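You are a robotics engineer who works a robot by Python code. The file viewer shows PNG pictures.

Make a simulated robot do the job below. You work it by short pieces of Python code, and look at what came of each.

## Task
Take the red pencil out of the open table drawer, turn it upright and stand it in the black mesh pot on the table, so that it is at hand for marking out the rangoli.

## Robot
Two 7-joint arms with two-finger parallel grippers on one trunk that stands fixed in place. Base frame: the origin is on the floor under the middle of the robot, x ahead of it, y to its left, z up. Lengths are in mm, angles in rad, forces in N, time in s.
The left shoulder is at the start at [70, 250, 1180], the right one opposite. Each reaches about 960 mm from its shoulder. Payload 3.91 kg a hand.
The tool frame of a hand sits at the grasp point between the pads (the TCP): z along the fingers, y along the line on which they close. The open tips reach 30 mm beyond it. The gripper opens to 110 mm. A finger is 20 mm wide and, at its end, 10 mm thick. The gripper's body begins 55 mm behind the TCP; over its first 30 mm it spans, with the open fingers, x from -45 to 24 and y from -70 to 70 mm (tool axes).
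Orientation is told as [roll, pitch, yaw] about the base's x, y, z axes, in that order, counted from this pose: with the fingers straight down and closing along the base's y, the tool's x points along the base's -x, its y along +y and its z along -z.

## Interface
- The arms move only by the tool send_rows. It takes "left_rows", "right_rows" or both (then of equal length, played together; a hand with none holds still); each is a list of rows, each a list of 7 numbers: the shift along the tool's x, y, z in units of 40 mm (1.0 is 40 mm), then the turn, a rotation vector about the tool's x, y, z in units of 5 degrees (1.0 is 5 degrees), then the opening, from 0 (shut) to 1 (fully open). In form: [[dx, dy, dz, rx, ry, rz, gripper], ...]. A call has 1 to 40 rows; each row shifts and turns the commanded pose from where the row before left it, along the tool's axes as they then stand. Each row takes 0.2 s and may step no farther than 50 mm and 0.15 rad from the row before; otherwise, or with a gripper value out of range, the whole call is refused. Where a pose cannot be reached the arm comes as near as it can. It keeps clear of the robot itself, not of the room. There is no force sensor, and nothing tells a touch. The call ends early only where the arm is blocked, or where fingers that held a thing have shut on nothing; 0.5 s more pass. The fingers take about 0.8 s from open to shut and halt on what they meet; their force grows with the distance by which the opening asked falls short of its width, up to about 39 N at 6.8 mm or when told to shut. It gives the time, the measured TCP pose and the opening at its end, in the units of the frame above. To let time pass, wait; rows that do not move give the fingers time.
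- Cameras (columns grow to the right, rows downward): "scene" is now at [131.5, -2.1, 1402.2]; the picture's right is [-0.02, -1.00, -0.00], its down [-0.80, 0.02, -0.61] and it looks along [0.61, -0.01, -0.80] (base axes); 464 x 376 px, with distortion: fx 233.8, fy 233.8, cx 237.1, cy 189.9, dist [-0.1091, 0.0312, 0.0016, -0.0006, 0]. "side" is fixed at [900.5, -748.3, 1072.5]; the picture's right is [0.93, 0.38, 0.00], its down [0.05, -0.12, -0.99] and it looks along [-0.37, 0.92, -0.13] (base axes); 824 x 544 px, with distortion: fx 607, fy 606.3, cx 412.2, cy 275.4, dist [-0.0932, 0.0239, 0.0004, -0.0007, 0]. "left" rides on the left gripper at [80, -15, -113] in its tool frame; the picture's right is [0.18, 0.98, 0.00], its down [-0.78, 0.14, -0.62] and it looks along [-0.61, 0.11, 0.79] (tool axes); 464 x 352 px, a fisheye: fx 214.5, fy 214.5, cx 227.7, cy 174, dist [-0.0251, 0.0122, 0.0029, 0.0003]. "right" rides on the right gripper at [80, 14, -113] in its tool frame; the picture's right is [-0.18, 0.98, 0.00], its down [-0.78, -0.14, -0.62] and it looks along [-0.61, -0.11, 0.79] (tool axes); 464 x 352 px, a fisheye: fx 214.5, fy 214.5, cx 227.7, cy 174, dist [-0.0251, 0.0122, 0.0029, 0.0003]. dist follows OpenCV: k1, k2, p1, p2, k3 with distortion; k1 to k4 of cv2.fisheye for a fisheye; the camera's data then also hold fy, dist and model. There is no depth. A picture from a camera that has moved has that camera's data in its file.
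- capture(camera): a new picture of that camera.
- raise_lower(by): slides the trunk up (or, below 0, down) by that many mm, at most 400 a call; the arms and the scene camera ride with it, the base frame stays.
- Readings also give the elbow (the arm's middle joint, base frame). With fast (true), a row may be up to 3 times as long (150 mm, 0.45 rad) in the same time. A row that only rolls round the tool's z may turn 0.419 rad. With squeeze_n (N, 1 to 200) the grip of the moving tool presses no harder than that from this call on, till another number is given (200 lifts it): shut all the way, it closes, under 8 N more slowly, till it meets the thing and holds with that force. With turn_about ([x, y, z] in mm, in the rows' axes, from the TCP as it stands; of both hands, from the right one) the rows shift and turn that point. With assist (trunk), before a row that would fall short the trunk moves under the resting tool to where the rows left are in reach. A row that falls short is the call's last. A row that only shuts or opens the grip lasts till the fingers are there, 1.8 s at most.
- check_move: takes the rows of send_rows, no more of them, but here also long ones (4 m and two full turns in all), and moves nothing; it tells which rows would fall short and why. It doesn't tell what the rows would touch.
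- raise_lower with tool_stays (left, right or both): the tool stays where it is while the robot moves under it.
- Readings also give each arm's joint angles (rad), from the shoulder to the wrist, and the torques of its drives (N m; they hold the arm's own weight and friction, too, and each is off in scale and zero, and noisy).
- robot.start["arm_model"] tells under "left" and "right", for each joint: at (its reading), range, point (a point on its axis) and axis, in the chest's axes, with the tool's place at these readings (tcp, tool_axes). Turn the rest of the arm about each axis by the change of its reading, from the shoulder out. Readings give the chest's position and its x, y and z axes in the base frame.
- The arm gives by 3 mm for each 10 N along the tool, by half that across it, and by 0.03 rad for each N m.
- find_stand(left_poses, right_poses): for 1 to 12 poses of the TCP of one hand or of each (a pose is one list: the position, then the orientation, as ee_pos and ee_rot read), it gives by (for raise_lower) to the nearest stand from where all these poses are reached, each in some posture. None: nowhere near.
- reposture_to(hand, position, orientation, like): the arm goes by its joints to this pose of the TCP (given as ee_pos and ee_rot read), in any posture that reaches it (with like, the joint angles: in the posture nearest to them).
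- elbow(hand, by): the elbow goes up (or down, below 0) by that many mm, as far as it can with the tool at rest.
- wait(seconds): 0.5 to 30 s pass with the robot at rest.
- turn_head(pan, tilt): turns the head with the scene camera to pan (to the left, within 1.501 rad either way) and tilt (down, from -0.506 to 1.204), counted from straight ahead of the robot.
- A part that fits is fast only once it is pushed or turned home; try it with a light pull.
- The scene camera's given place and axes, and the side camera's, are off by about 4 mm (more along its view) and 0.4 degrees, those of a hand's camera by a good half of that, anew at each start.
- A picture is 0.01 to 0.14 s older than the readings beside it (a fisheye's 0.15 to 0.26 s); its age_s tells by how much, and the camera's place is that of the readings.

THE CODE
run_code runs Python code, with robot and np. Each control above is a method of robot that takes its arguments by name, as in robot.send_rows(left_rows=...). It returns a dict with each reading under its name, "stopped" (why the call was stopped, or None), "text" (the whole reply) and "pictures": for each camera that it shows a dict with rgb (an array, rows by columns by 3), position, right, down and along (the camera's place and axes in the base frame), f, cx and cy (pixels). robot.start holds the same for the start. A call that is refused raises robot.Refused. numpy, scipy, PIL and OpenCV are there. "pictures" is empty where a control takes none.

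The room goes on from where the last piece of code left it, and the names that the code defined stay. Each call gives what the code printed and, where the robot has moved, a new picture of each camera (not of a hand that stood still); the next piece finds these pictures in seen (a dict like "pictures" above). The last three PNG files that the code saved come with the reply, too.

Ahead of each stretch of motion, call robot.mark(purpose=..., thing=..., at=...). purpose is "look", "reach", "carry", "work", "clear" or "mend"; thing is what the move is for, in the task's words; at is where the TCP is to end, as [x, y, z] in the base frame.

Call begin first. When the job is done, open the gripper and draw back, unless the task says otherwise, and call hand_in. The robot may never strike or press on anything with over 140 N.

Request:
begin()

```text
The code runs in /workdir/runs/start0.
time_s: 0.0
left_ee_pos: [584.6, 178.0, 1121.6]
left_ee_rot: [-0.001, 0.002, 0.001]
left_width: 110.1
left_joint angles: [1.471, 0.609, -1.079, 1.723, 1.55, -2.012, 1.089]
left_joint torques: [22.42, -0.1, 9.87, 1.37, -0.12, -0.03, -0.17]
left_elbow: [408.2, 464.3, 1155.1]
right_ee_pos: [615.3, -287.8, 1172.0]
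right_ee_rot: [0.0, 0.002, 0.0]
right_width: 110.1
right_joint angles: [1.628, 0.78, -1.166, 1.578, -1.525, 2.012, -2.327]
right_joint torques: [22.7, 1.14, 10.85, 2.44, 0.06, -0.27, 0.03]
right_elbow: [370.2, -517.3, 1204.9]
trunk travel left (down, up): [-615.0, 325.0]
chest position: [4.6, -0.9, 1178.7]
chest axes: [[1.0, 0.0004, -0.0043], [-0.0004, 1.0, 0.0003], [0.0043, -0.0003, 1.0]]
head pan, tilt: [-0.023, 0.915]
at 0 s; pictures: scene, right, left, side
```

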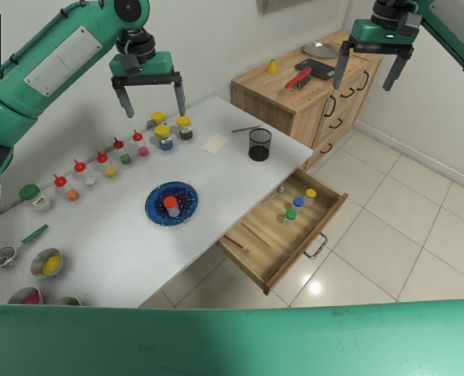

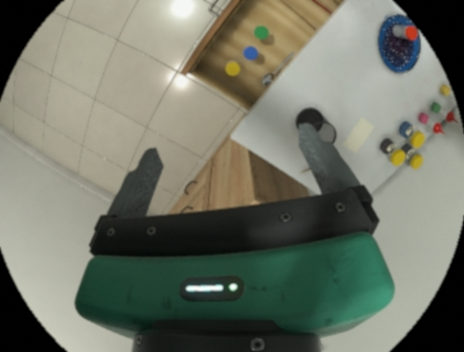

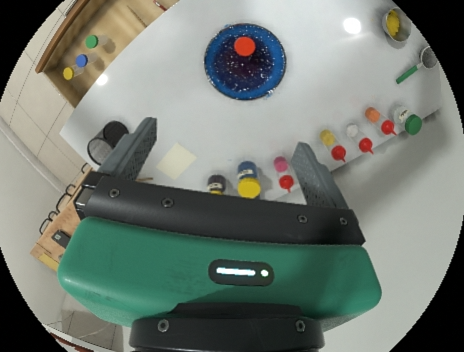

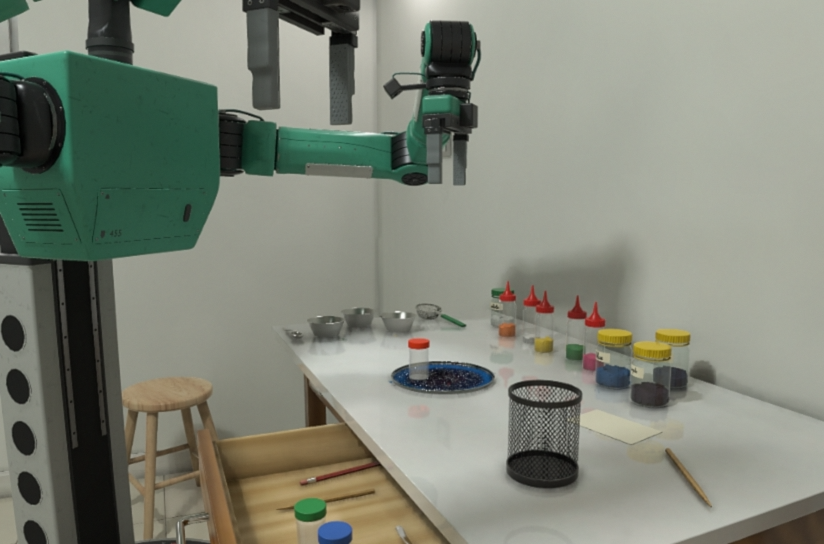

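```python
import cv2, json
from PIL import Image
S=robot.start
print(S.keys())
print(S['arm_model'])
P=S['pictures']
for k,v in P.items():
    print(k,{a:(b if a!='rgb' else b.shape) for a,b in v.items()})
def crop(p,x0,y0,x1,y1,s,name):
    im=p['rgb'][y0:y1,x0:x1]
    im=cv2.resize(im,None,fx=s,fy=s,interpolation=cv2.INTER_CUBIC)
    Image.fromarray(im).save(name)
crop(P['scene'],200,110,360,300,6,'a.png')
crop(P['side'],200,360,620,544,3,'b.png')
```

```text
dict_keys(['stopped', 'text', 'time_s', 'left_ee_pos', 'left_ee_rot', 'left_width', 'left_joint angles', 'left_joint torques', 'left_elbow', 'right_ee_pos', 'right_ee_rot', 'right_width', 'right_joint angles', 'right_joint torques', 'right_elbow', 'trunk travel left (down, up)', 'chest position', 'chest axes', 'head pan, tilt', 'pictures', 'arm_model'])
{'left': {'at': [1.47166, 0.60912, -1.07809, 1.72299, 1.54985, -2.01236, 1.08943], 'range': [[-1.15192, 2.96706], [-0.40143, 2.56563], [-2.56563, 2.56563], [0.03491, 2.51327], [-2.86234, 2.86234], [-2.00713, 2.00713], [-3.00197, 3.00197]], 'point': [[64.9, 174.8, 0.6], [64.9, 250.4, 0.5], [162.9, 319.1, -8.8], [402.4, 464.8, -22.1], [469.5, 379.2, 28.6], [574.3, 177.7, 136.8], [574.7, 177.7, 81.8]], 'axis': [[0.0, -1.0, 0.0003], [0.0947, 0.0003, 0.9955], [-0.8164, -0.5722, 0.0778], [0.1861, -0.3883, -0.9026], [-0.4166, 0.8008, -0.4304], [-0.8857, -0.4641, -0.0062], [-0.0071, 0.0002, 1.0]], 'slides': [False, False, False, False, False, False, False], 'tcp': [575.7, 177.6, -53.1], 'tool_axes': [[-1.0, -0.0013, -0.0071], [-0.0013, 1.0, -0.0002], [0.0071, -0.0002, -1.0]]}, 'right': {'at': [1.62752, 0.78016, -1.16658, 1.57743, -1.52559, 2.01202, -2.32617], 'range': [[-1.15192, 2.96706], [-0.40143, 2.56563], [-2.56563, 2.56563], [0.03491, 2.51327], [-2.86234, 2.86234],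 [-2.00713, 2.00713], [-3.00197, 3.00197]], 'point': [[64.9, -174.0, 0.7], [64.9, -249.6, 0.7], [150.0, -334.0, 5.9], [361.1, -517.8, 26.8], [448.4, -453.9, 78.8], [603.6, -288.2, 187.4], [604.0, -288.2, 132.4]], 'axis': [[0.0, -1.0, 0.0003], [0.061, -0.0003, -0.9981], [0.7095, -0.7033, 0.0436], [-0.3322, -0.2792, 0.9009], [0.6167, 0.6584, 0.4315], [-0.7279, 0.6856, -0.0058], [0.0075, -0.0004, -1.0]], 'slides': [False, False, False, False, False, False, False], 'tcp': [605.0, -288.3, -2.6], 'tool_axes': [[-1.0, 0.0001, -0.0075], [0.0001, 1.0, -0.0004], [0.0075, -0.0004, -1.0]]}}
scene {'position': array([ 131.5,   -2.1, 1402.2]), 'right': array([-2.160e-02, -9.998e-01, -3.000e-04]), 'down': array([-0.7952,  0.0173, -0.6061]), 'along': array([ 0.606 , -0.0129, -0.7954]), 'f': 233.8, 'cx': 237.1, 'cy': 189.9, 'fy': 233.8, 'dist': array([-0.1091,  0.0312,  0.0016, -0.0006,  0.    ]), 'model': 'radial', 'age_s': 0.041, 'rgb': (376, 464, 3)}
right {'position': array([ 535.5, -274.5, 1285.3]), 'right': array([1.770e-01, 9.842e-01, 5.000e-04]), 'down': array([ 0.7758, -0.1398,  0.6153]), 'along': array([ 0.6056, -0.1086, -0.7883]), 'f': 214.5, 'cx': 227.7, 'cy': 174.0, 'fy': 214.5, 'dist': array([-0.0251,  0.0122,  0.0029,  0.0003]), 'model': 'fisheye', 'age_s': 0.162, 'rgb': (352, 464, 3)}
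left {'position': array([ 505.8,  161.6, 1234. ]), 'right': array([-0.1804,  0.9836,  0.0032]), 'down': array([0.7767, 0.1404, 0.614 ]), 'along': array([ 0.6035,  0.1133, -0.7892]), 'f': 214.5, 'cx': 227.7, 'cy': 174.0, 'fy': 214.5, 'dist': array([-0.0251,  0.0122,  0.0029,  0.0003]), 'model': 'fisheye', 'age_s': 0.241, 'rgb': (352, 464, 3)}
side {'position': array([ 900.5, -748.3, 1072.5]), 'right': array([0.9268, 0.3755, 0.    ]), 'down': array([ 0.0495, -0.1221, -0.9913]), 'along': array([-0.3722,  0.9187, -0.1318]), 'f': 607.0, 'cx': 412.2, 'cy': 275.4, 'fy': 606.3, 'dist': array([-0.0932,  0.0239,  0.0004, -0.0007,  0.    ]), 'model': 'radial', 'age_s': 0.033, 'rgb': (544, 824, 3)}
at 0 s; pictures: a.png, b.png
```

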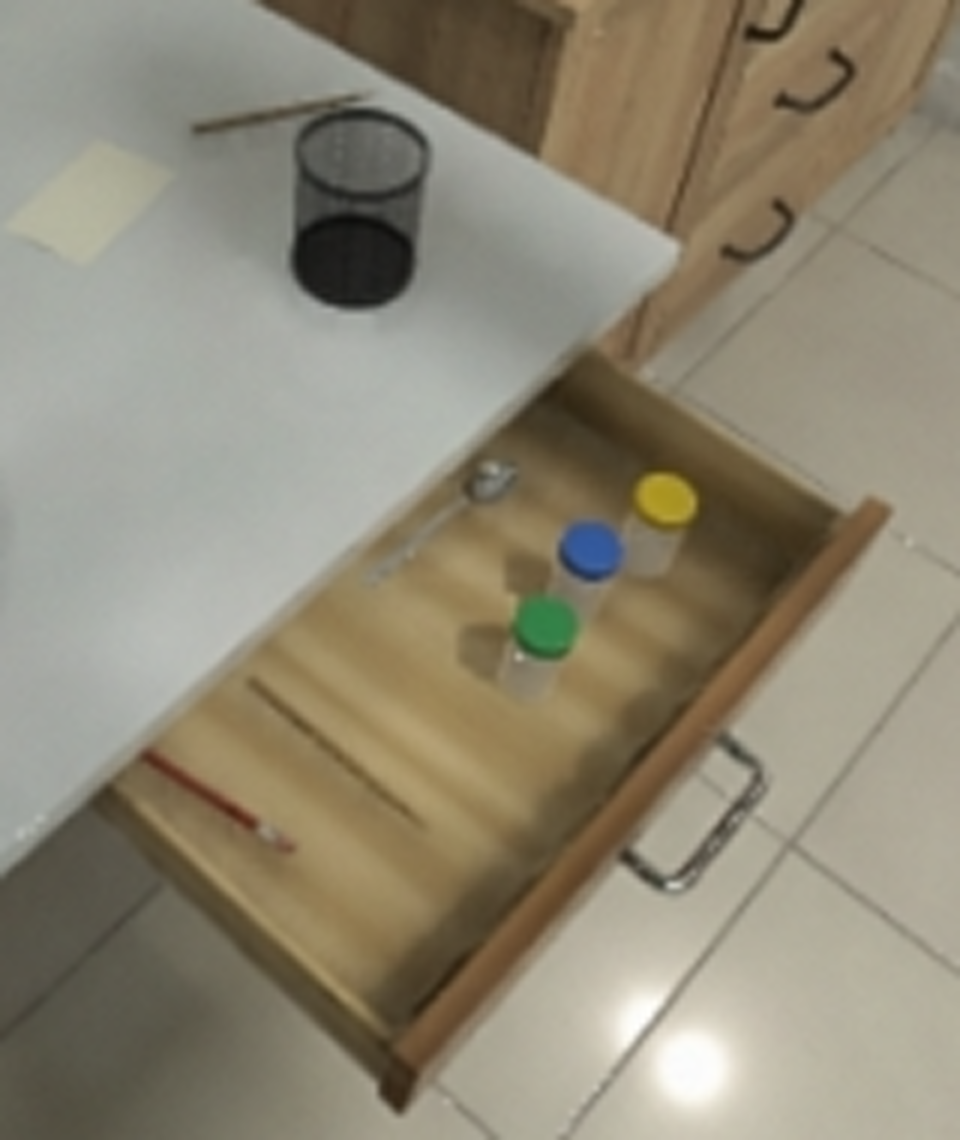

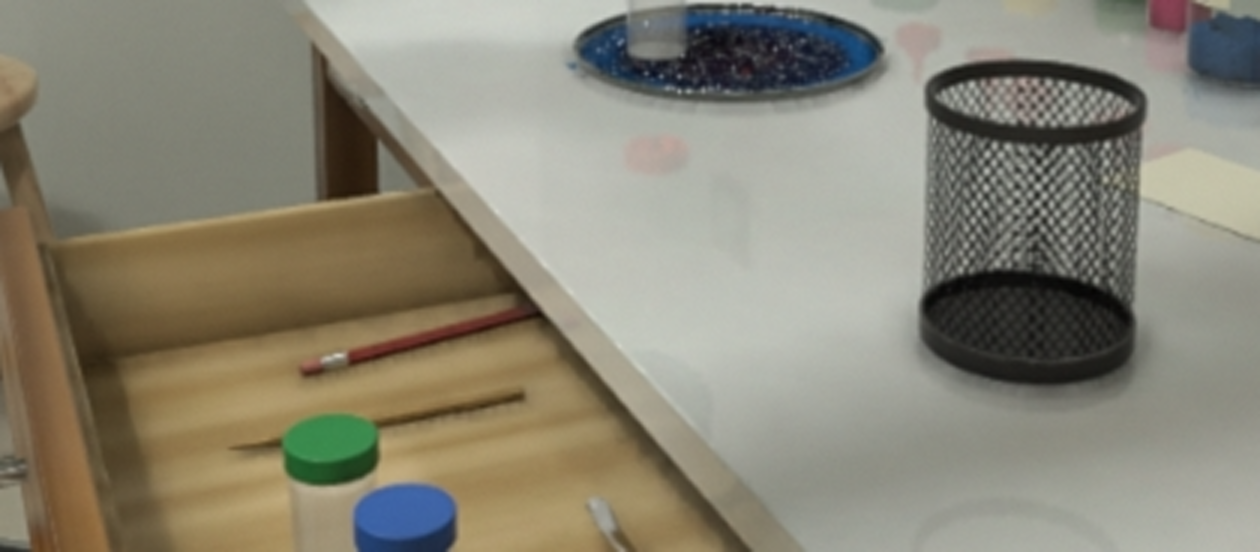

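```python
from scipy.spatial.transform import Rotation as Rot
def Kof(p): return np.array([[p['f'],0,p['cx']],[0,p.get('fy',p['f']),p['cy']],[0,0,1.]])
def ray(p,u,v):
    pt=np.array([[[u,v]]],float)
    if p.get('model')=='fisheye': n=cv2.fisheye.undistortPoints(pt,Kof(p),np.array(p['dist'],float))[0,0]
    else: n=cv2.undistortPointsIter(pt,Kof(p),np.array(p['dist'],float),None,None,(3,100,1e-9))[0,0]
    d=n[0]*np.array(p['right'])+n[1]*np.array(p['down'])+np.array(p['along'])
    return np.array(p['position'],float),d/np.linalg.norm(d)
def proj(p,X):
    X=np.atleast_2d(np.array(X,float))-p['position']
    c=np.stack([X@p['right'],X@p['down'],X@p['along']],1)
    if p.get('model')=='fisheye':
        r=np.hypot(c[:,0],c[:,1]); th=np.arctan2(r,c[:,2]); k=p['dist']
        td=th*(1+k[0]*th**2+k[1]*th**4+k[2]*th**6+k[3]*th**8)
        return np.stack([p['cx']+p['f']*td*c[:,0]/r,p['cy']+p['fy']*td*c[:,1]/r],1)
    return cv2.projectPoints(c,np.zeros(3),np.zeros(3),Kof(p),np.array(p['dist'],float))[0][:,0]
def tri(*obs):
    A=np.zeros((3,3));b=np.zeros(3);rs=[]
    for p,u,v in obs:
        o,d=ray(p,u,v);M=np.eye(3)-np.outer(d,d);A+=M;b+=M@o;rs.append((o,M))
    X=np.linalg.solve(A,b)
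    return X.round(1),[round(float(np.linalg.norm(M@(X-o))),1) for o,M in rs]
def onz(p,u,v,z):
    o,d=ray(p,u,v);return (o+d*(z-o[2])/d[2]).round(1)
np.set_printoptions(suppress=True,precision=3)
sc,sd=P['scene'],P['side']
A=lambda x,y:(200+(x+.5)/6-.5,110+(y+.5)/6-.5)
B=lambda x,y:(200+(x+.5)/3-.5,360+(y+.5)/3-.5)
print('eraser',tri((sc,*A(295,850)),(sd,*B(301,370))))
print('ferrule',tri((sc,*A(268,833)),(sd,*B(335,360))))
print('stick tip',tri((sc,*A(428,830)),(sd,*B(230,447))))
print('stick end',tri((sc,*A(250,679)),(sd,*B(524,396))))
print('green cap',tri((sc,*A(546,622)),(sd,*B(331,432))))
print('blue cap',tri((sc,*A(591,545)),(sd,*B(406,506))))
print('pot top',tri((sc,*A(362,153)),(sd,*B(1036,95))))
print('pot bottom',tri((sc,*A(353,263)),(sd,*B(1028,335))))
print('spoon end',tri((sc,*A(365,583)),(sd,*B(593,498))))
crop(P['right'],170,0,350,160,6,'a.png')
crop(P['left'],20,0,200,180,6,'b.png')
```

```text
eraser (array([439.7, -47.2, 658.1]), [0.9, 0.9])
ferrule (array([450. , -32.5, 658.7]), [0.8, 0.8])
stick tip (array([ 450. , -122.8,  657.7]), [1.2, 1.2])
stick end (array([549.8, -25.8, 656.7]), [0.3, 0.3])
green cap (array([ 547.5, -193.4,  720.8]), [1.5, 1.5])
blue cap (array([ 600.1, -229. ,  721. ]), [1.5, 1.5])
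pot top (array([794.7, -98.3, 857.2]), [0.9, 0.9])
pot bottom (array([796. , -99.7, 763.9]), [0.3, 0.3])
spoon end (array([ 616.8, -100.4,  658.5]), [1.1, 1.1])
at 0 s; pictures: a.png, b.png
```

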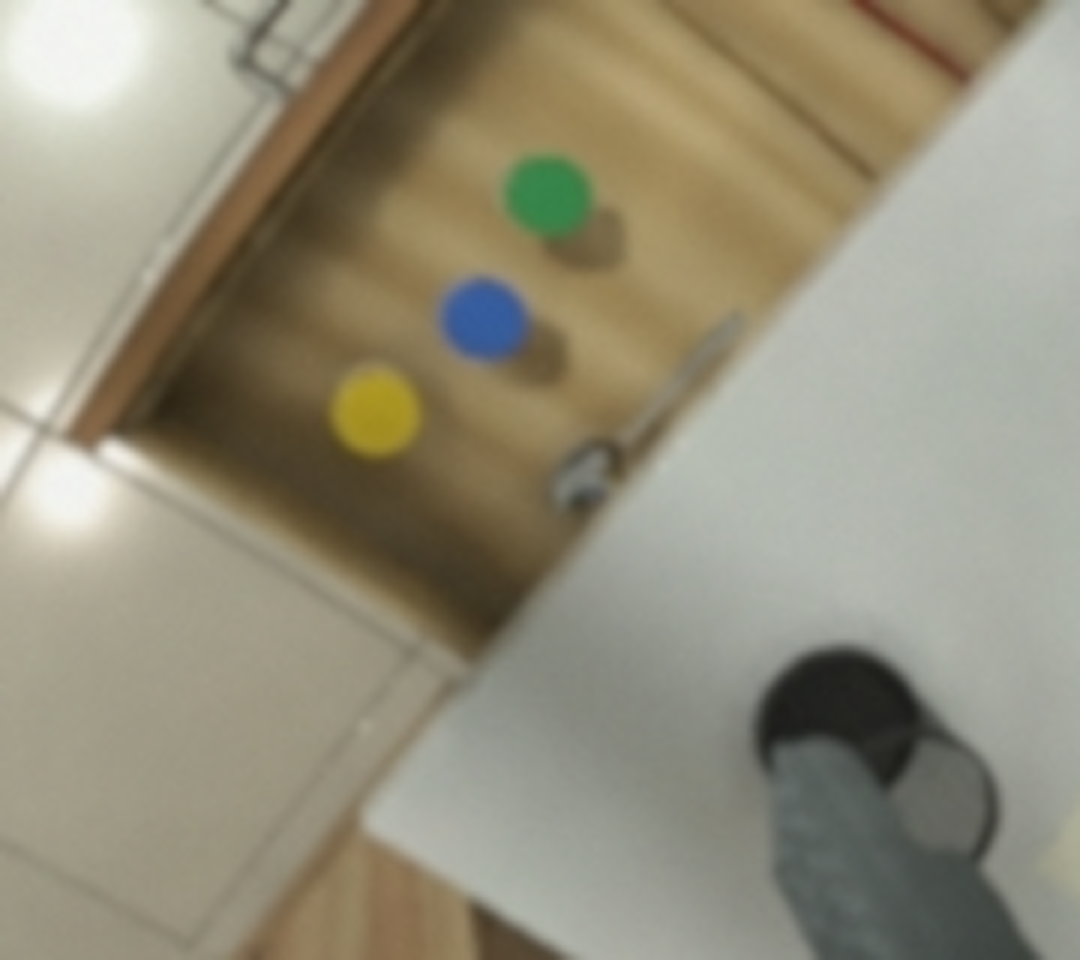

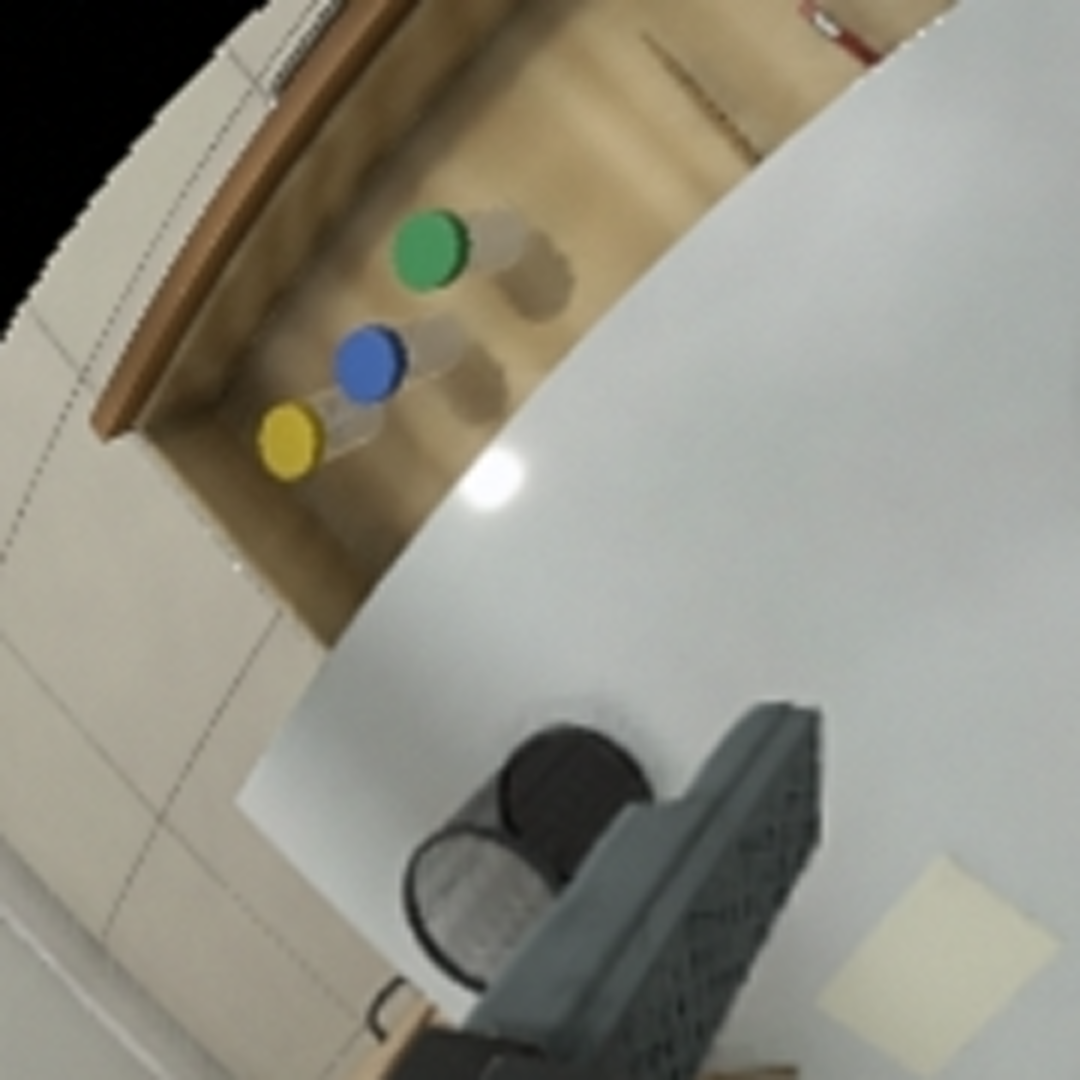

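```python
rc,lc=P['right'],P['left']
Rr=lambda x,y:(170+(x+.5)/6-.5,(y+.5)/6-.5)
Ll=lambda x,y:(20+(x+.5)/6-.5,(y+.5)/6-.5)
print('table corner',tri((sc,*A(680,246)),(rc,*Rr(362,822)),(lc,*Ll(236,801))))
print('green',tri((sc,*A(546,622)),(sd,*B(331,432)),(rc,*Rr(547,196)),(lc,*Ll(425,251))))
print('eraser',tri((sc,*A(295,850)),(sd,*B(301,370)),(lc,*Ll(803,4))))
for z in (755,760):
  print('edge sc',[onz(sc,*A(*q),z) for q in [(680,246),(400,505),(140,738),(0,857)]])
  print('edge sd',[onz(sd,*B(*q),z) for q in [(303,0),(470,190),(805,548)]])
  print('edge l',[onz(lc,*Ll(*q),z) for q in [(236,801),(600,325),(955,5)]])
  print('edge r',[onz(rc,*Rr(*q),z) for q in [(362,822),(700,400),(1065,5)]])
print('pencil',onz(sc,*A(148,755),658),onz(sd,*B(535,312),658),onz(rc,*Rr(965,76),658),onz(rc,*Rr(860,2),658),onz(lc,*Ll(875,60),658))
for z in (725,730,735):
  print('wall top',z,[onz(sc,*A(*q),z) for q in [(112,787),(395,1040)]],[onz(sd,*B(*q),z) for q in [(435,189),(55,243)]])
print('wall bottom',[onz(sd,*B(*q),654) for q in [(515,293),(90,362)]])
print('front corner',tri((sc,*A(392,1075)),(sd,*B(12,210))))
print('front corner2',tri((sc,*A(880,502)),(lc,*Ll(95,425)),(rc,*Rr(85,440))))
print('pot r',[onz(sd,*B(*q),857) for q in [(925,97),(1147,100)]],[onz(sc,*A(*q),857) for q in [(294,155),(431,155),(362,108),(362,200)]])
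crop(sd,280,420,420,520,8,'a.png')
crop(sc,210,215,280,275,14,'b.png')
```

```text
table corner (array([ 810.9, -318.9,  757.5]), [5.0, 1.8, 5.5])
green (array([ 544.5, -191.2,  719. ]), [3.9, 2.8, 1.4, 5.6])
eraser (array([436.2, -44.2, 657.4]), [4.5, 2.4, 5.3])
edge sc [array([ 819., -325.,  755.]), array([ 605.8, -112.6,  755. ]), array([461.2,  34.4, 755. ]), array([398.1, 101.6, 755. ])]
edge sd [array([270.2, 229.8, 755. ]), array([522.6, -24.3, 755. ]), array([ 755.6, -252.9,  755. ])]
edge l [array([ 806.9, -315.3,  755. ]), array([571.4, -77.8, 755. ]), array([443.1,  48.9, 755. ])]
edge r [array([ 813.8, -318.1,  755. ]), array([ 637., -146.,  755.]), array([461.2,  37.9, 755. ])]
edge sc [array([ 813.6, -322.5,  760. ]), array([ 602.1, -111.7,  760. ]), array([458.6,  34.1, 760. ]), array([396. , 100.8, 760. ])]
edge sd [array([280.2, 214.4, 760. ]), array([528.5, -35.7, 760. ]), array([ 757.8, -260.7,  760. ])]
edge l [array([ 803.8, -310.3,  760. ]), array([570.7, -75.3, 760. ]), array([443.8,  50. , 760. ])]
edge r [array([ 811.2, -317.6,  760. ]), array([ 636.1, -147.2,  760. ]), array([461.9,  34.9, 760. ])]
pencil [499.5  35.  658. ] [516.9  56.8 658. ] [490.3  33.4 658. ] [453.7 -18.2 658. ] [457.6  -5.  658. ]
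wall top 725 [array([448.3,  50.4, 725. ]), array([314.8, -86.2, 725. ])] [array([469.6,  38.4, 725. ]), array([336.2, -95.6, 725. ])]
wall top 730 [array([445.9,  50. , 730. ]), array([313.4, -85.6, 730. ])] [array([475.8,  27.1, 730. ]), array([ 344.4, -105. ,  730. ])]
wall top 735 [array([443.6,  49.6, 735. ]), array([312., -85., 735.])] [array([482. ,  15.8, 735. ]), array([ 352.5, -114.4,  735. ])]
wall bottom [array([493.3,  81.7, 654. ]), array([335.2, -74.2, 654. ])]
front corner (array([297.9, -82.3, 730.3]), [0.8, 0.8])
front corner2 (array([ 611.9, -403.9,  735.3]), [5.0, 6.7, 3.6])
pot r [array([ 757. , -112.4,  857. ]), array([834.2, -86.9, 857. ])] [array([792.3, -57.6, 857. ]), array([ 791.2, -140. ,  857. ]), array([ 836.9, -102.3,  857. ]), array([751.2, -95. , 857. ])]
at 0 s; pictures: a.png, b.png
```

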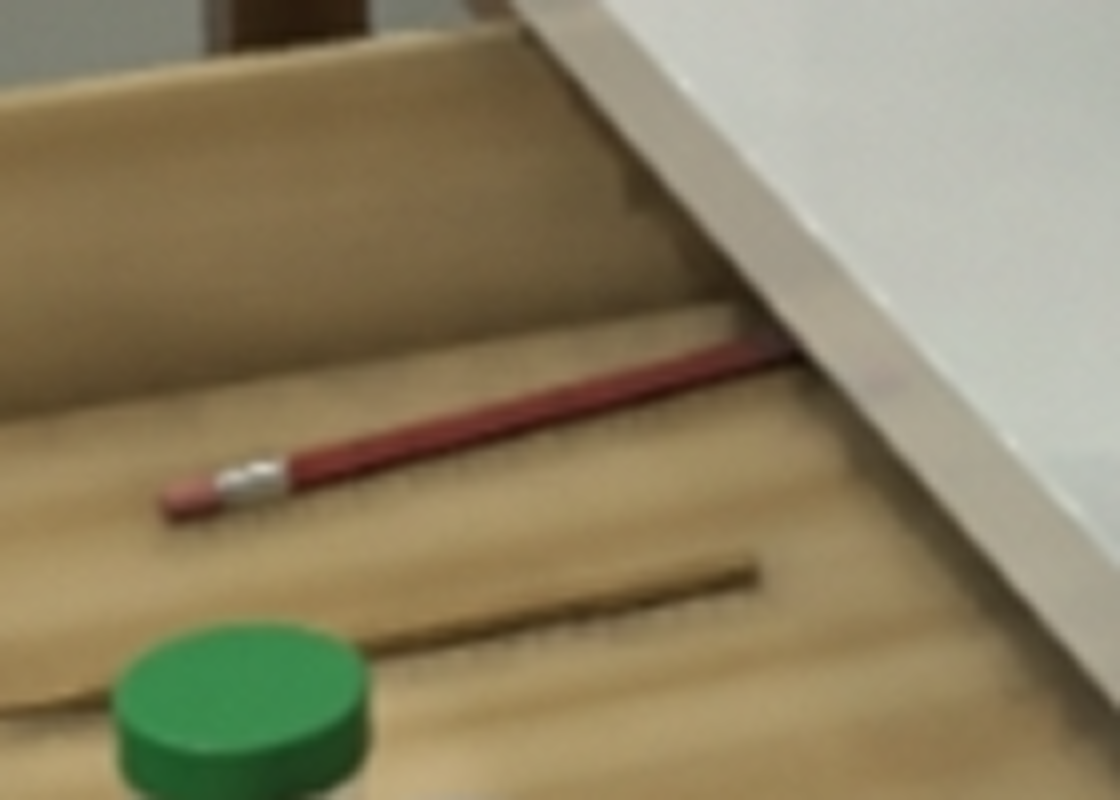

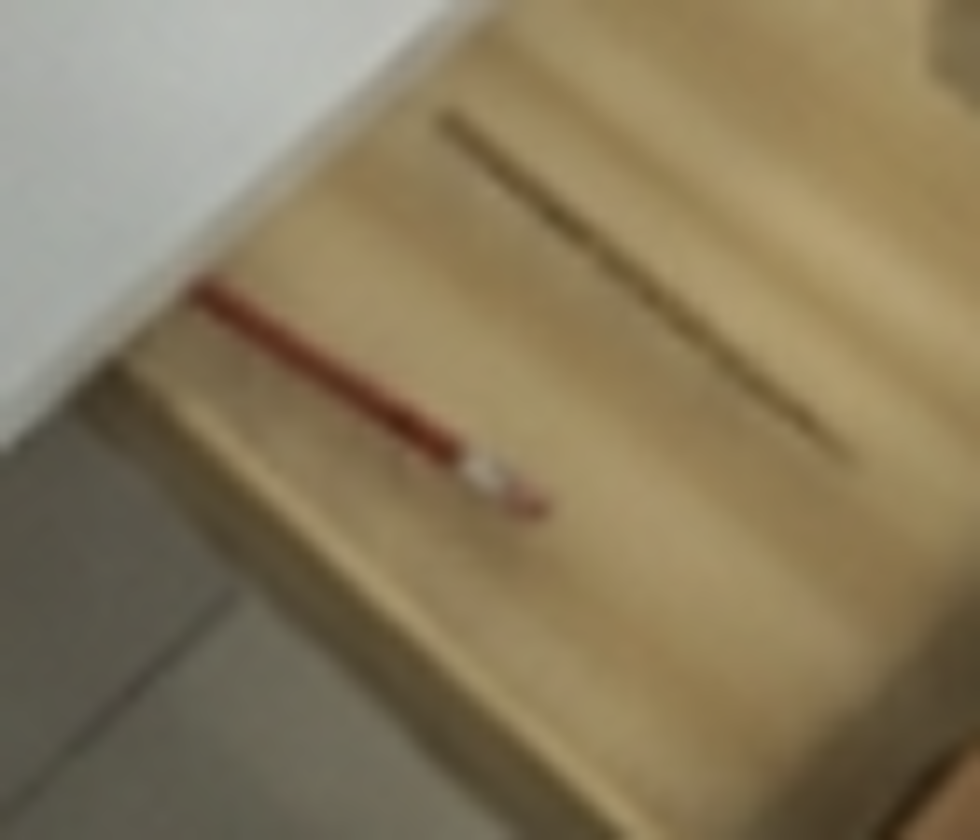

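```python
R0=np.diag([-1.,1,-1])
def Rof(rpy): return Rot.from_euler('xyz',rpy).as_matrix()@R0
def rpy(R): return Rot.from_matrix(R@R0).as_euler('xyz')
def rows_from(p,R,poses):
    rows=[]
    for q,Q,g in poses:
        d=R.T@(np.array(q)-p); w=Rot.from_matrix(R.T@Q).as_rotvec()
        rows.append([*(d/40),*(np.degrees(w)/5),float(g)]); p=np.array(q,float);R=Q
    return [[float(x) for x in r] for r in rows]
def slerp(Ra,Rb,t): return Ra@Rot.from_rotvec(t*Rot.from_matrix(Ra.T@Rb).as_rotvec()).as_matrix()
def frame(z,x):
    z=np.array(z,float);z/=np.linalg.norm(z);x=np.array(x,float);x=x-z*(x@z);x/=np.linalg.norm(x)
    return np.stack([x,np.cross(z,x),z],1)
up=np.array([0,0,1.])
hd=lambda a:np.array([np.cos(np.radians(a)),np.sin(np.radians(a)),0])
def lin(a,b,n): return [(a[0]+(b[0]-a[0])*t,slerp(a[1],b[1],t),0.3) for t in np.linspace(0,1,n+1)[1:]]
pd=hd(53.6);E=np.array([439,-47,658.]);G=E+36*pd
al=np.radians(18)
for hand in ('left','right'):
  p0=np.array(S[hand+'_ee_pos']);Rs=Rof(S[hand+'_ee_rot'])
  for opt,sg in (('A',-1),('B',1)):
    Rg=frame(pd*np.sin(al)-up*np.cos(al),sg*pd); pg=G-27*Rg[:,2]
    for az in ((-90,-60,-30) if hand=='left' else (90,60,20)):
        be=np.radians(28)
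        Rf=frame(hd(az)*np.cos(be)-up*np.sin(be),-sg*up); pf=np.array([795,-99,910])-27*Rf[:,2]
        W=[(p0,Rs),(pg-120*Rg[:,2],Rg),(pg,Rg),(pg-110*pd+up*200,Rg),(pf+up*120,Rf),(pf,Rf)]
        poses=sum([lin(W[i],W[i+1],n) for i,n in enumerate((10,3,4,18,3))],[])
        r=robot.check_move(**{hand+'_rows':rows_from(p0,Rs,poses)})
        print(hand,opt,az,'turn',np.degrees(Rot.from_matrix(Rg.T@Rf).magnitude()).round(),r['text'][:420])
crop(sd,370,10,500,200,6,'a.png')
crop(sd,220,0,380,140,6,'b.png')
crop(sc,95,20,200,130,9,'c.png')
```

```text
left A -90 turn 87.0 every row is in reach
left A -60 turn 100.0 every row is in reach
left A -30 turn 119.0 left hand would fall short: row 35, 36, 37, 38 (row 35: the arm would meet the robot's body; short by 18.0 mm and 0.087 rad; another posture of the arm reaches the last pose; with assist the robot looks for a place from which the rows are in reach)
left B -90 turn 87.0 every row is in reach
left B -60 turn 100.0 every row is in reach
left B -30 turn 119.0 every row is in reach
right A 90 turn 152.0 every row is in reach
right A 60 turn 175.0 every row is in reach
right A 20 turn 154.0 right hand would fall short: row 26, 27, 28, 29, 30, 31, 32, 33, 34, 35, 36, 37, 38 (row 26: joint 3, 7 at its end (1 is at the shoulder); short by 20.0 mm and 0.122 rad; another posture of the arm reaches the last pose; with assist the robot looks for a place from which the rows are in reach)
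right B 90 turn 152.0 every row is in reach
right B 60 turn 175.0 every row is in reach
right B 20 turn 154.0 every row is in reach
at 0 s; pictures: scene, side, a.png, b.png, c.png
```

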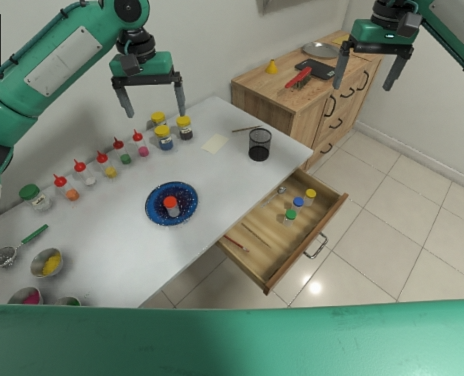

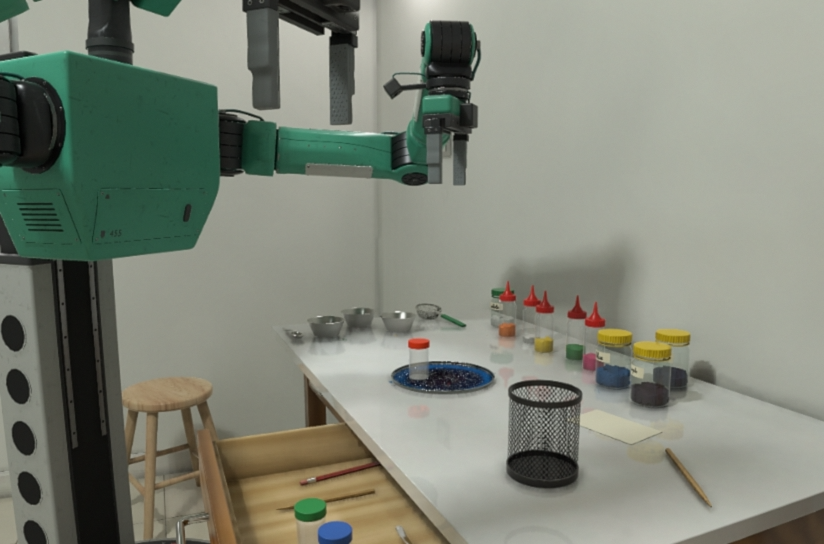

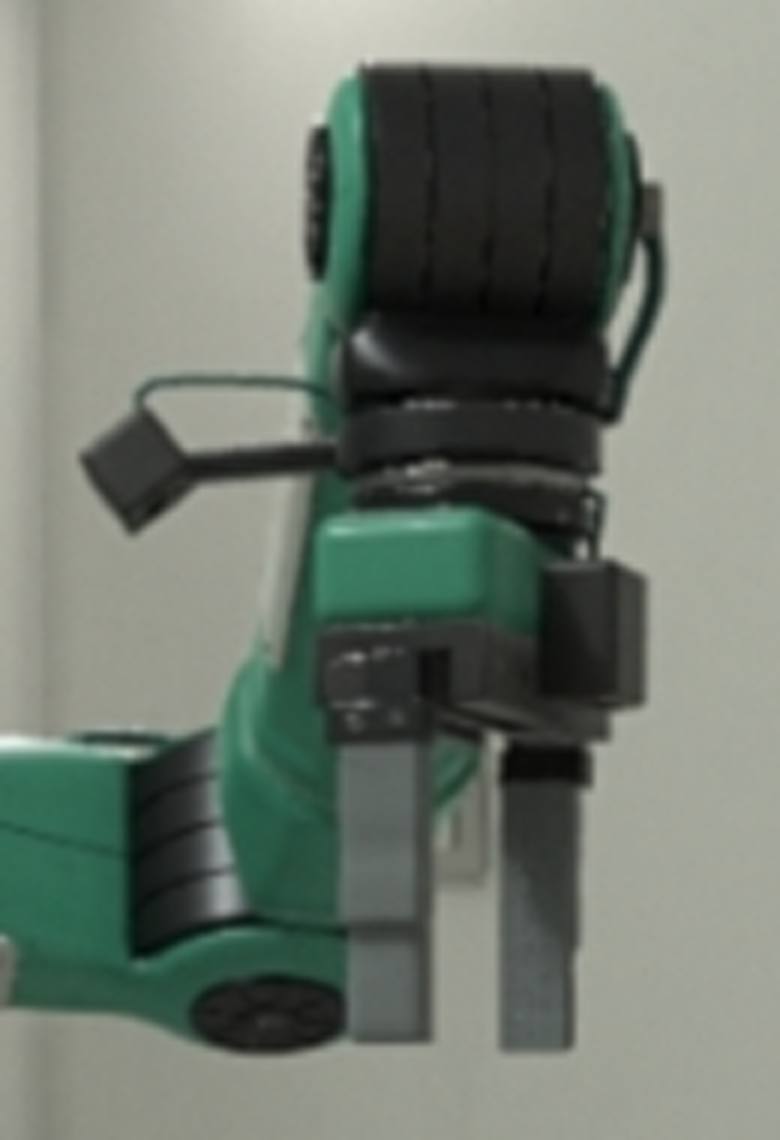

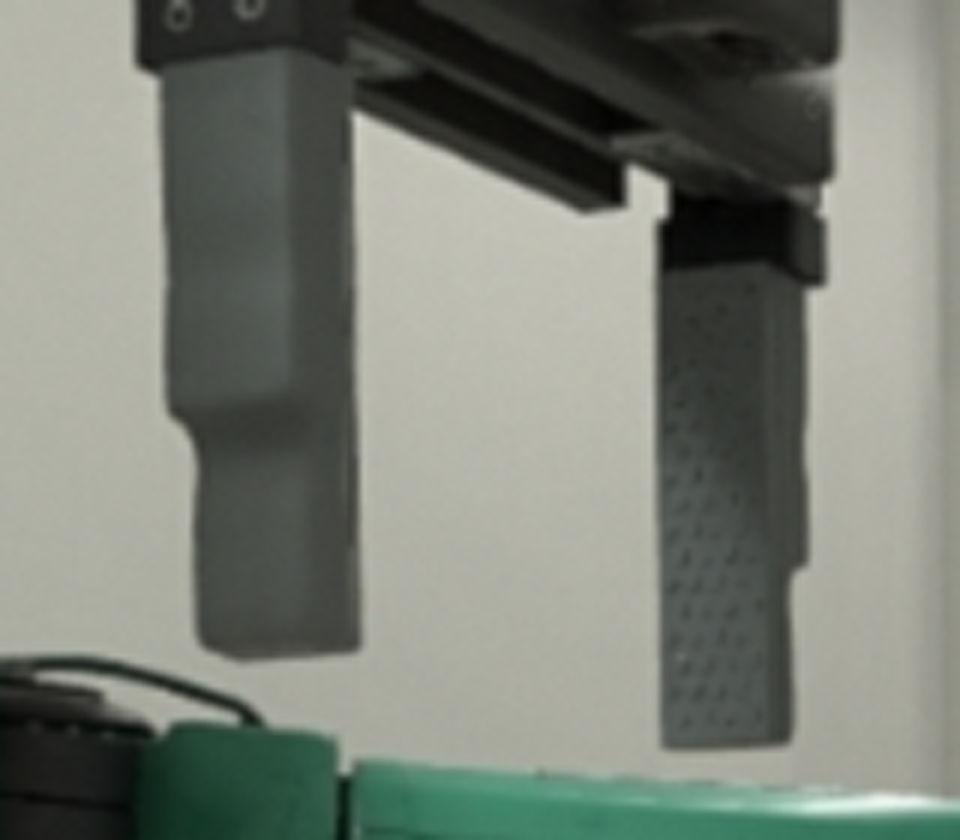

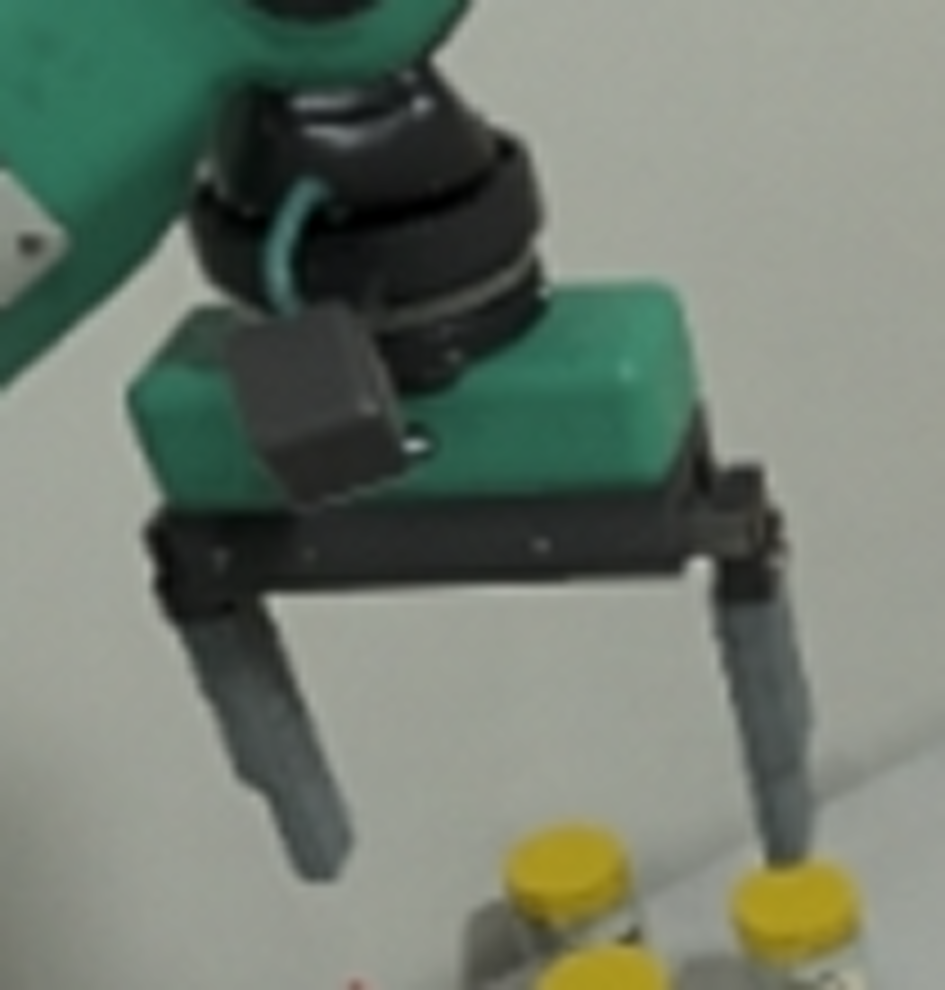

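```python
p0=np.array(S['left_ee_pos']);Rs=Rof(S['left_ee_rot'])
C=lambda x,y:(370+(x+.5)/6-.5,10+(y+.5)/6-.5)
def ontool_y(p,u,v,y,pp,R):
    o,d=ray(p,u,v);o=R.T@(o-pp);d=R.T@d;return (o+d*(y-o[1])/d[1]).round(1)
print('tip near',ontool_y(sd,*C(350,1041),-65,p0,Rs),ontool_y(sd,*C(432,1042),-55,p0,Rs))
print('tip far',ontool_y(sd,*C(500,1050),55,p0,Rs),ontool_y(sd,*C(574,1050),65,p0,Rs))
for y in(-20,0,20): print('motor',y,ontool_y(sd,*C(612,700),y,p0,Rs),ontool_y(sd,*C(646,706),y,p0,Rs),ontool_y(sd,*C(612,560),y,p0,Rs))
print('cam',[ontool_y(sd,*C(*q),-16,p0,Rs) for q in[(133,535),(80,460),(143,405),(200,480)]])
print('wrist',[ontool_y(sd,*C(*q),0,p0,Rs) for q in[(305,200),(662,200),(480,65),(338,420),(603,420)]])
# fingertips in hand camera
im=cv2.resize(lc['rgb'],None,fx=3,fy=3,interpolation=cv2.INTER_CUBIC).copy()
for x in(-10,10):
  for y in(-65,-55,55,65):
    u,v=proj(lc,p0+Rs@np.array([x,y,30.]))[0];cv2.circle(im,(int(u*3+1.5),int(v*3+1.5)),2,(255,0,0),-1)
Image.fromarray(cv2.resize(im[300:660,280:1080],None,fx=2,fy=2)).save('a.png')
```

```text
tip near [  7.6 -65.   31.4] [-10.7 -55.   31.6]
tip far [ 7.5 55.  31.6] [-11.1  65.   31.5]
motor -20 [-46.3 -20.  -55.6] [-55.3 -20.  -53.7] [-45.9 -20.  -90.7]
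motor 0 [-40.4   0.  -57.9] [-49.5   0.  -56. ] [-40.    0.  -93.8]
motor 20 [-34.4  20.  -60.2] [-43.8  20.  -58.3] [-34.1  20.  -96.9]
cam [array([  88.5,  -16. , -104.8]), array([ 104.1,  -16. , -125.6]), array([  85.6,  -16. , -138.9]), array([  69.1,  -16. , -118.1])]
wrist [array([  45.6,    0. , -192.8]), array([ -52.5,    0. , -184.5]), array([  -3.2,   -0. , -223.3]), array([  36. ,    0. , -134.4]), array([ -37.2,    0. , -129.7])]
at 0 s; pictures: a.png
```

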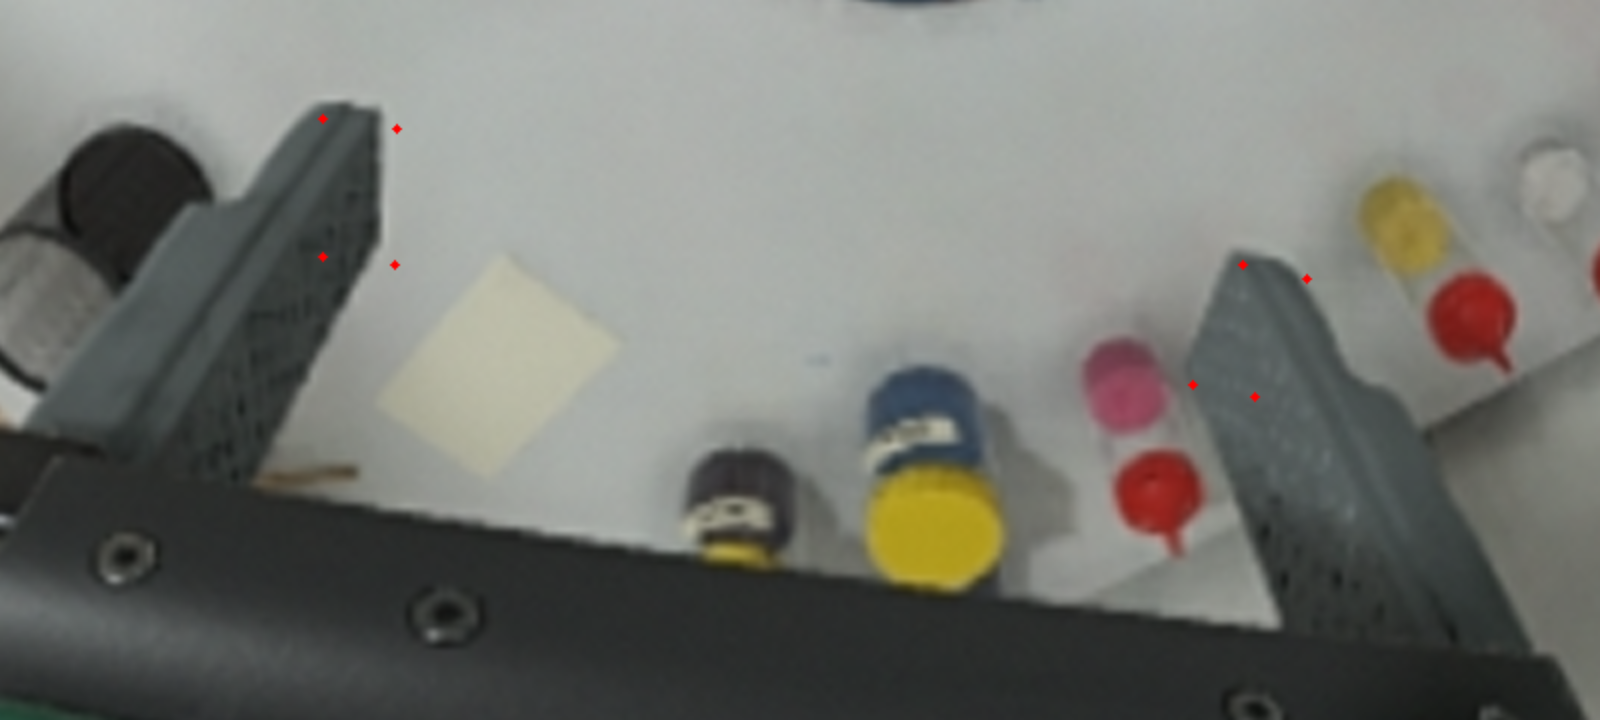

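```python
def bez(cp,t):
    cp=[np.array(c,float) for c in cp]
    while len(cp)>1: cp=[a+(b-a)*t for a,b in zip(cp,cp[1:])]
    return cp[0]
ease=lambda t:(1-np.cos(np.pi*np.clip(t,0,1)))/2
def boxpts(x,y,z,n=(4,9,4)):
    return np.array([[a,b,c] for a in np.linspace(*x,n[0]) for b in np.linspace(*y,n[1]) for c in np.linspace(*z,n[2])])
def handpts(w):
    return dict(body=boxpts((-24,24),(-70,70),(-105,-55),(5,29,6)),motor=boxpts((-46,-20),(-25,25),(-97,-55),(3,3,12)),
      cam=np.array([[x,y,z] for x,z in[(90,-104),(107,-127),(87,-141),(70,-119)] for y in(-32,-16,0)]),
      fing=np.vstack([boxpts((-10,10),(s*w/2,s*(w/2+15)),(-55,30),(2,2,12)) for s in(1,-1)]),
      wrist=np.vstack([boxpts((-38,38),(-38,38),(-150,-105)),boxpts((-52,52),(-52,52),(-225,-150))]))
def st(X):
    X=np.atleast_2d(X);return np.stack([(X[:,0]+X[:,1]-495)/2**.5,(X[:,1]-X[:,0])/2**.5,X[:,2]],1)
OB=dict(table=([0,-800,722],[700,500,759]),wall=([-180,-290,640],[100,-278,723]),front=([-201,-720,630],[-179,-268,736]))
def clear(X):
    Y=st(X);return {k:round(float(np.linalg.norm(np.maximum(0,np.maximum(np.array(a)-Y,Y-np.array(b))),axis=1).min()),1) for k,(a,b) in OB.items()}
def hclear(p,R,w): return clear(np.vstack(list(handpts(w).values()))@R.T+p)
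al=np.radians(15)
Rg=frame(pd*np.sin(al)-up*np.cos(al),-pd)
pg=E+36*pd-29.5*Rg[:,2]
print(pg,hclear(pg,Rg,28))
pre=pg-50*Rg[:,2]
n=20;poses=[]
for i in range(1,n+1):
    t=ease(i/n)
    poses.append((bez([p0,p0+[-60,-90,-90],pre-130*Rg[:,2],pre],t),slerp(Rs,Rg,ease(i/(n-4))),1+(28/110-1)*ease(i/(n-6))))
rows=rows_from(p0,Rs,poses)
print([min(hclear(p,R,g*110).values()) for p,R,g in poses])
print(max(np.linalg.norm(r[:3])*40 for r in rows),max(np.radians(np.linalg.norm(r[3:6])*5) for r in rows))
c=robot.check_move(left_rows=rows);print(c['text'])
if 'every row is in reach' in c['text']:
    robot.mark(purpose='reach',thing='red pencil',at=[float(x) for x in pg])
    r=robot.send_rows(left_rows=rows);print(r['text'])
    cmd=(poses[-1][0],poses[-1][1]);print(cmd[0],rpy(cmd[1]))
```

```text
[455.832 -24.169 686.495] {'table': 11.2, 'wall': 10.4, 'front': 35.1}
[330.9, 325.5, 316.4, 303.5, 286.5, 265.6, 241.0, 213.0, 182.5, 150.3, 118.4, 90.4, 64.4, 46.2, 39.1, 29.0, 21.5, 20.4, 20.2, 20.1]
41.77275006652262 0.09447148087986205
every row is in reach
time_s: 5.2
left_ee_pos: [447.7, -34.3, 733.5]
left_ee_rot: [0.003, -0.264, 0.934]
left_width: 29.1
left_joint angles: [1.154, 0.134, -1.824, 1.693, 0.974, -1.567, 2.618]
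left_joint torques: [19.61, -3.18, 10.17, 4.72, -0.26, -0.34, -0.17]
left_elbow: [434.4, 283.9, 1014.0]
right_ee_pos: [615.7, -289.6, 1170.9]
right_ee_rot: [0.002, 0.002, 0.0]
right_width: 110.1
right_joint angles: [1.621, 0.777, -1.155, 1.574, -1.531, 2.019, -2.328]
right_joint torques: [22.43, 0.87, 10.89, 1.96, 0.12, -0.23, -0.17]
right_elbow: [368.3, -517.3, 1202.4]
left joints allow a turn about the tool's z of: [5.76, -1.222]
trunk travel left (down, up): [-615.0, 325.0]
chest position: [3.9, -0.6, 1179.6]
chest axes: [[1.0, 0.0, -0.0041], [0.0, 1.0, 0.0012], [0.0041, -0.0012, 1.0]]
head pan, tilt: [-0.023, 0.915]
[448.153 -34.585 734.791] [-0.    -0.262  0.935]
at 5 s; pictures: scene, left, side
```

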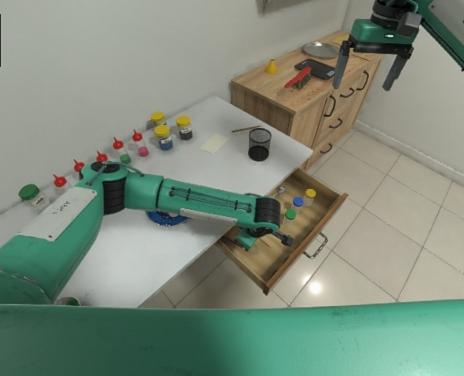

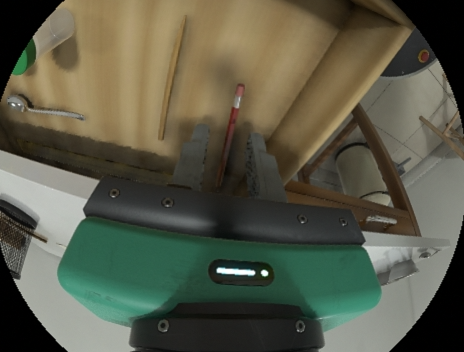

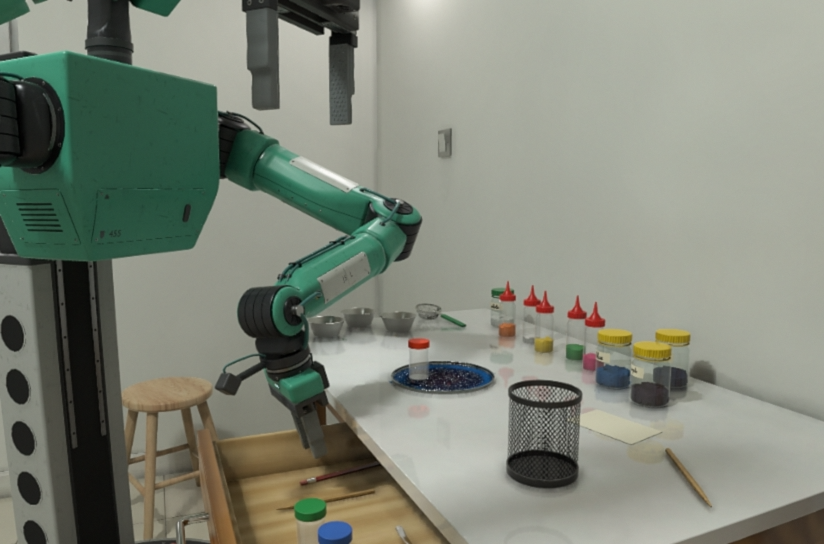

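```python
def avg(cam,n=5):
    ps=[robot.capture(camera=cam)['pictures'][cam] for _ in range(n)]
    p=dict(ps[-1]);p['rgb']=np.mean([q['rgb'] for q in ps],0).round().astype(np.uint8);return p
l1=avg('left');s1=avg('side');r1=r
p1=np.array(r['left_ee_pos']);R1=Rof(r['left_ee_rot'])
def show(p,box,s,name,pts=(),gain=1.0):
    x0,y0,x1,y1=box
    im=cv2.resize(p['rgb'][y0:y1,x0:x1],None,fx=s,fy=s,interpolation=cv2.INTER_CUBIC)
    im=np.clip(im*gain,0,255).astype(np.uint8).copy()
    for X in pts:
        u,v=proj(p,X)[0];cv2.circle(im,(int(round((u-x0+.5)*s-.5)),int(round((v-y0+.5)*s-.5))),2,(0,255,255),-1)
    Image.fromarray(im).save(name)
w=r['left_width']/2
tips=[p1+R1@np.array([x,y,30.]) for x in(-10,10) for y in(-w-10,-w,w,w+10)]
show(l1,(150,70,300,205),8,'a.png',tips+[E+k*pd for k in (0,25,50,100,150,185)],1.5)
show(s1,(270,380,390,520),8,'b.png',tips+[E+k*pd for k in (0,25,50,100)],1.5)
```

```text
at 5 s; pictures: a.png, b.png
```

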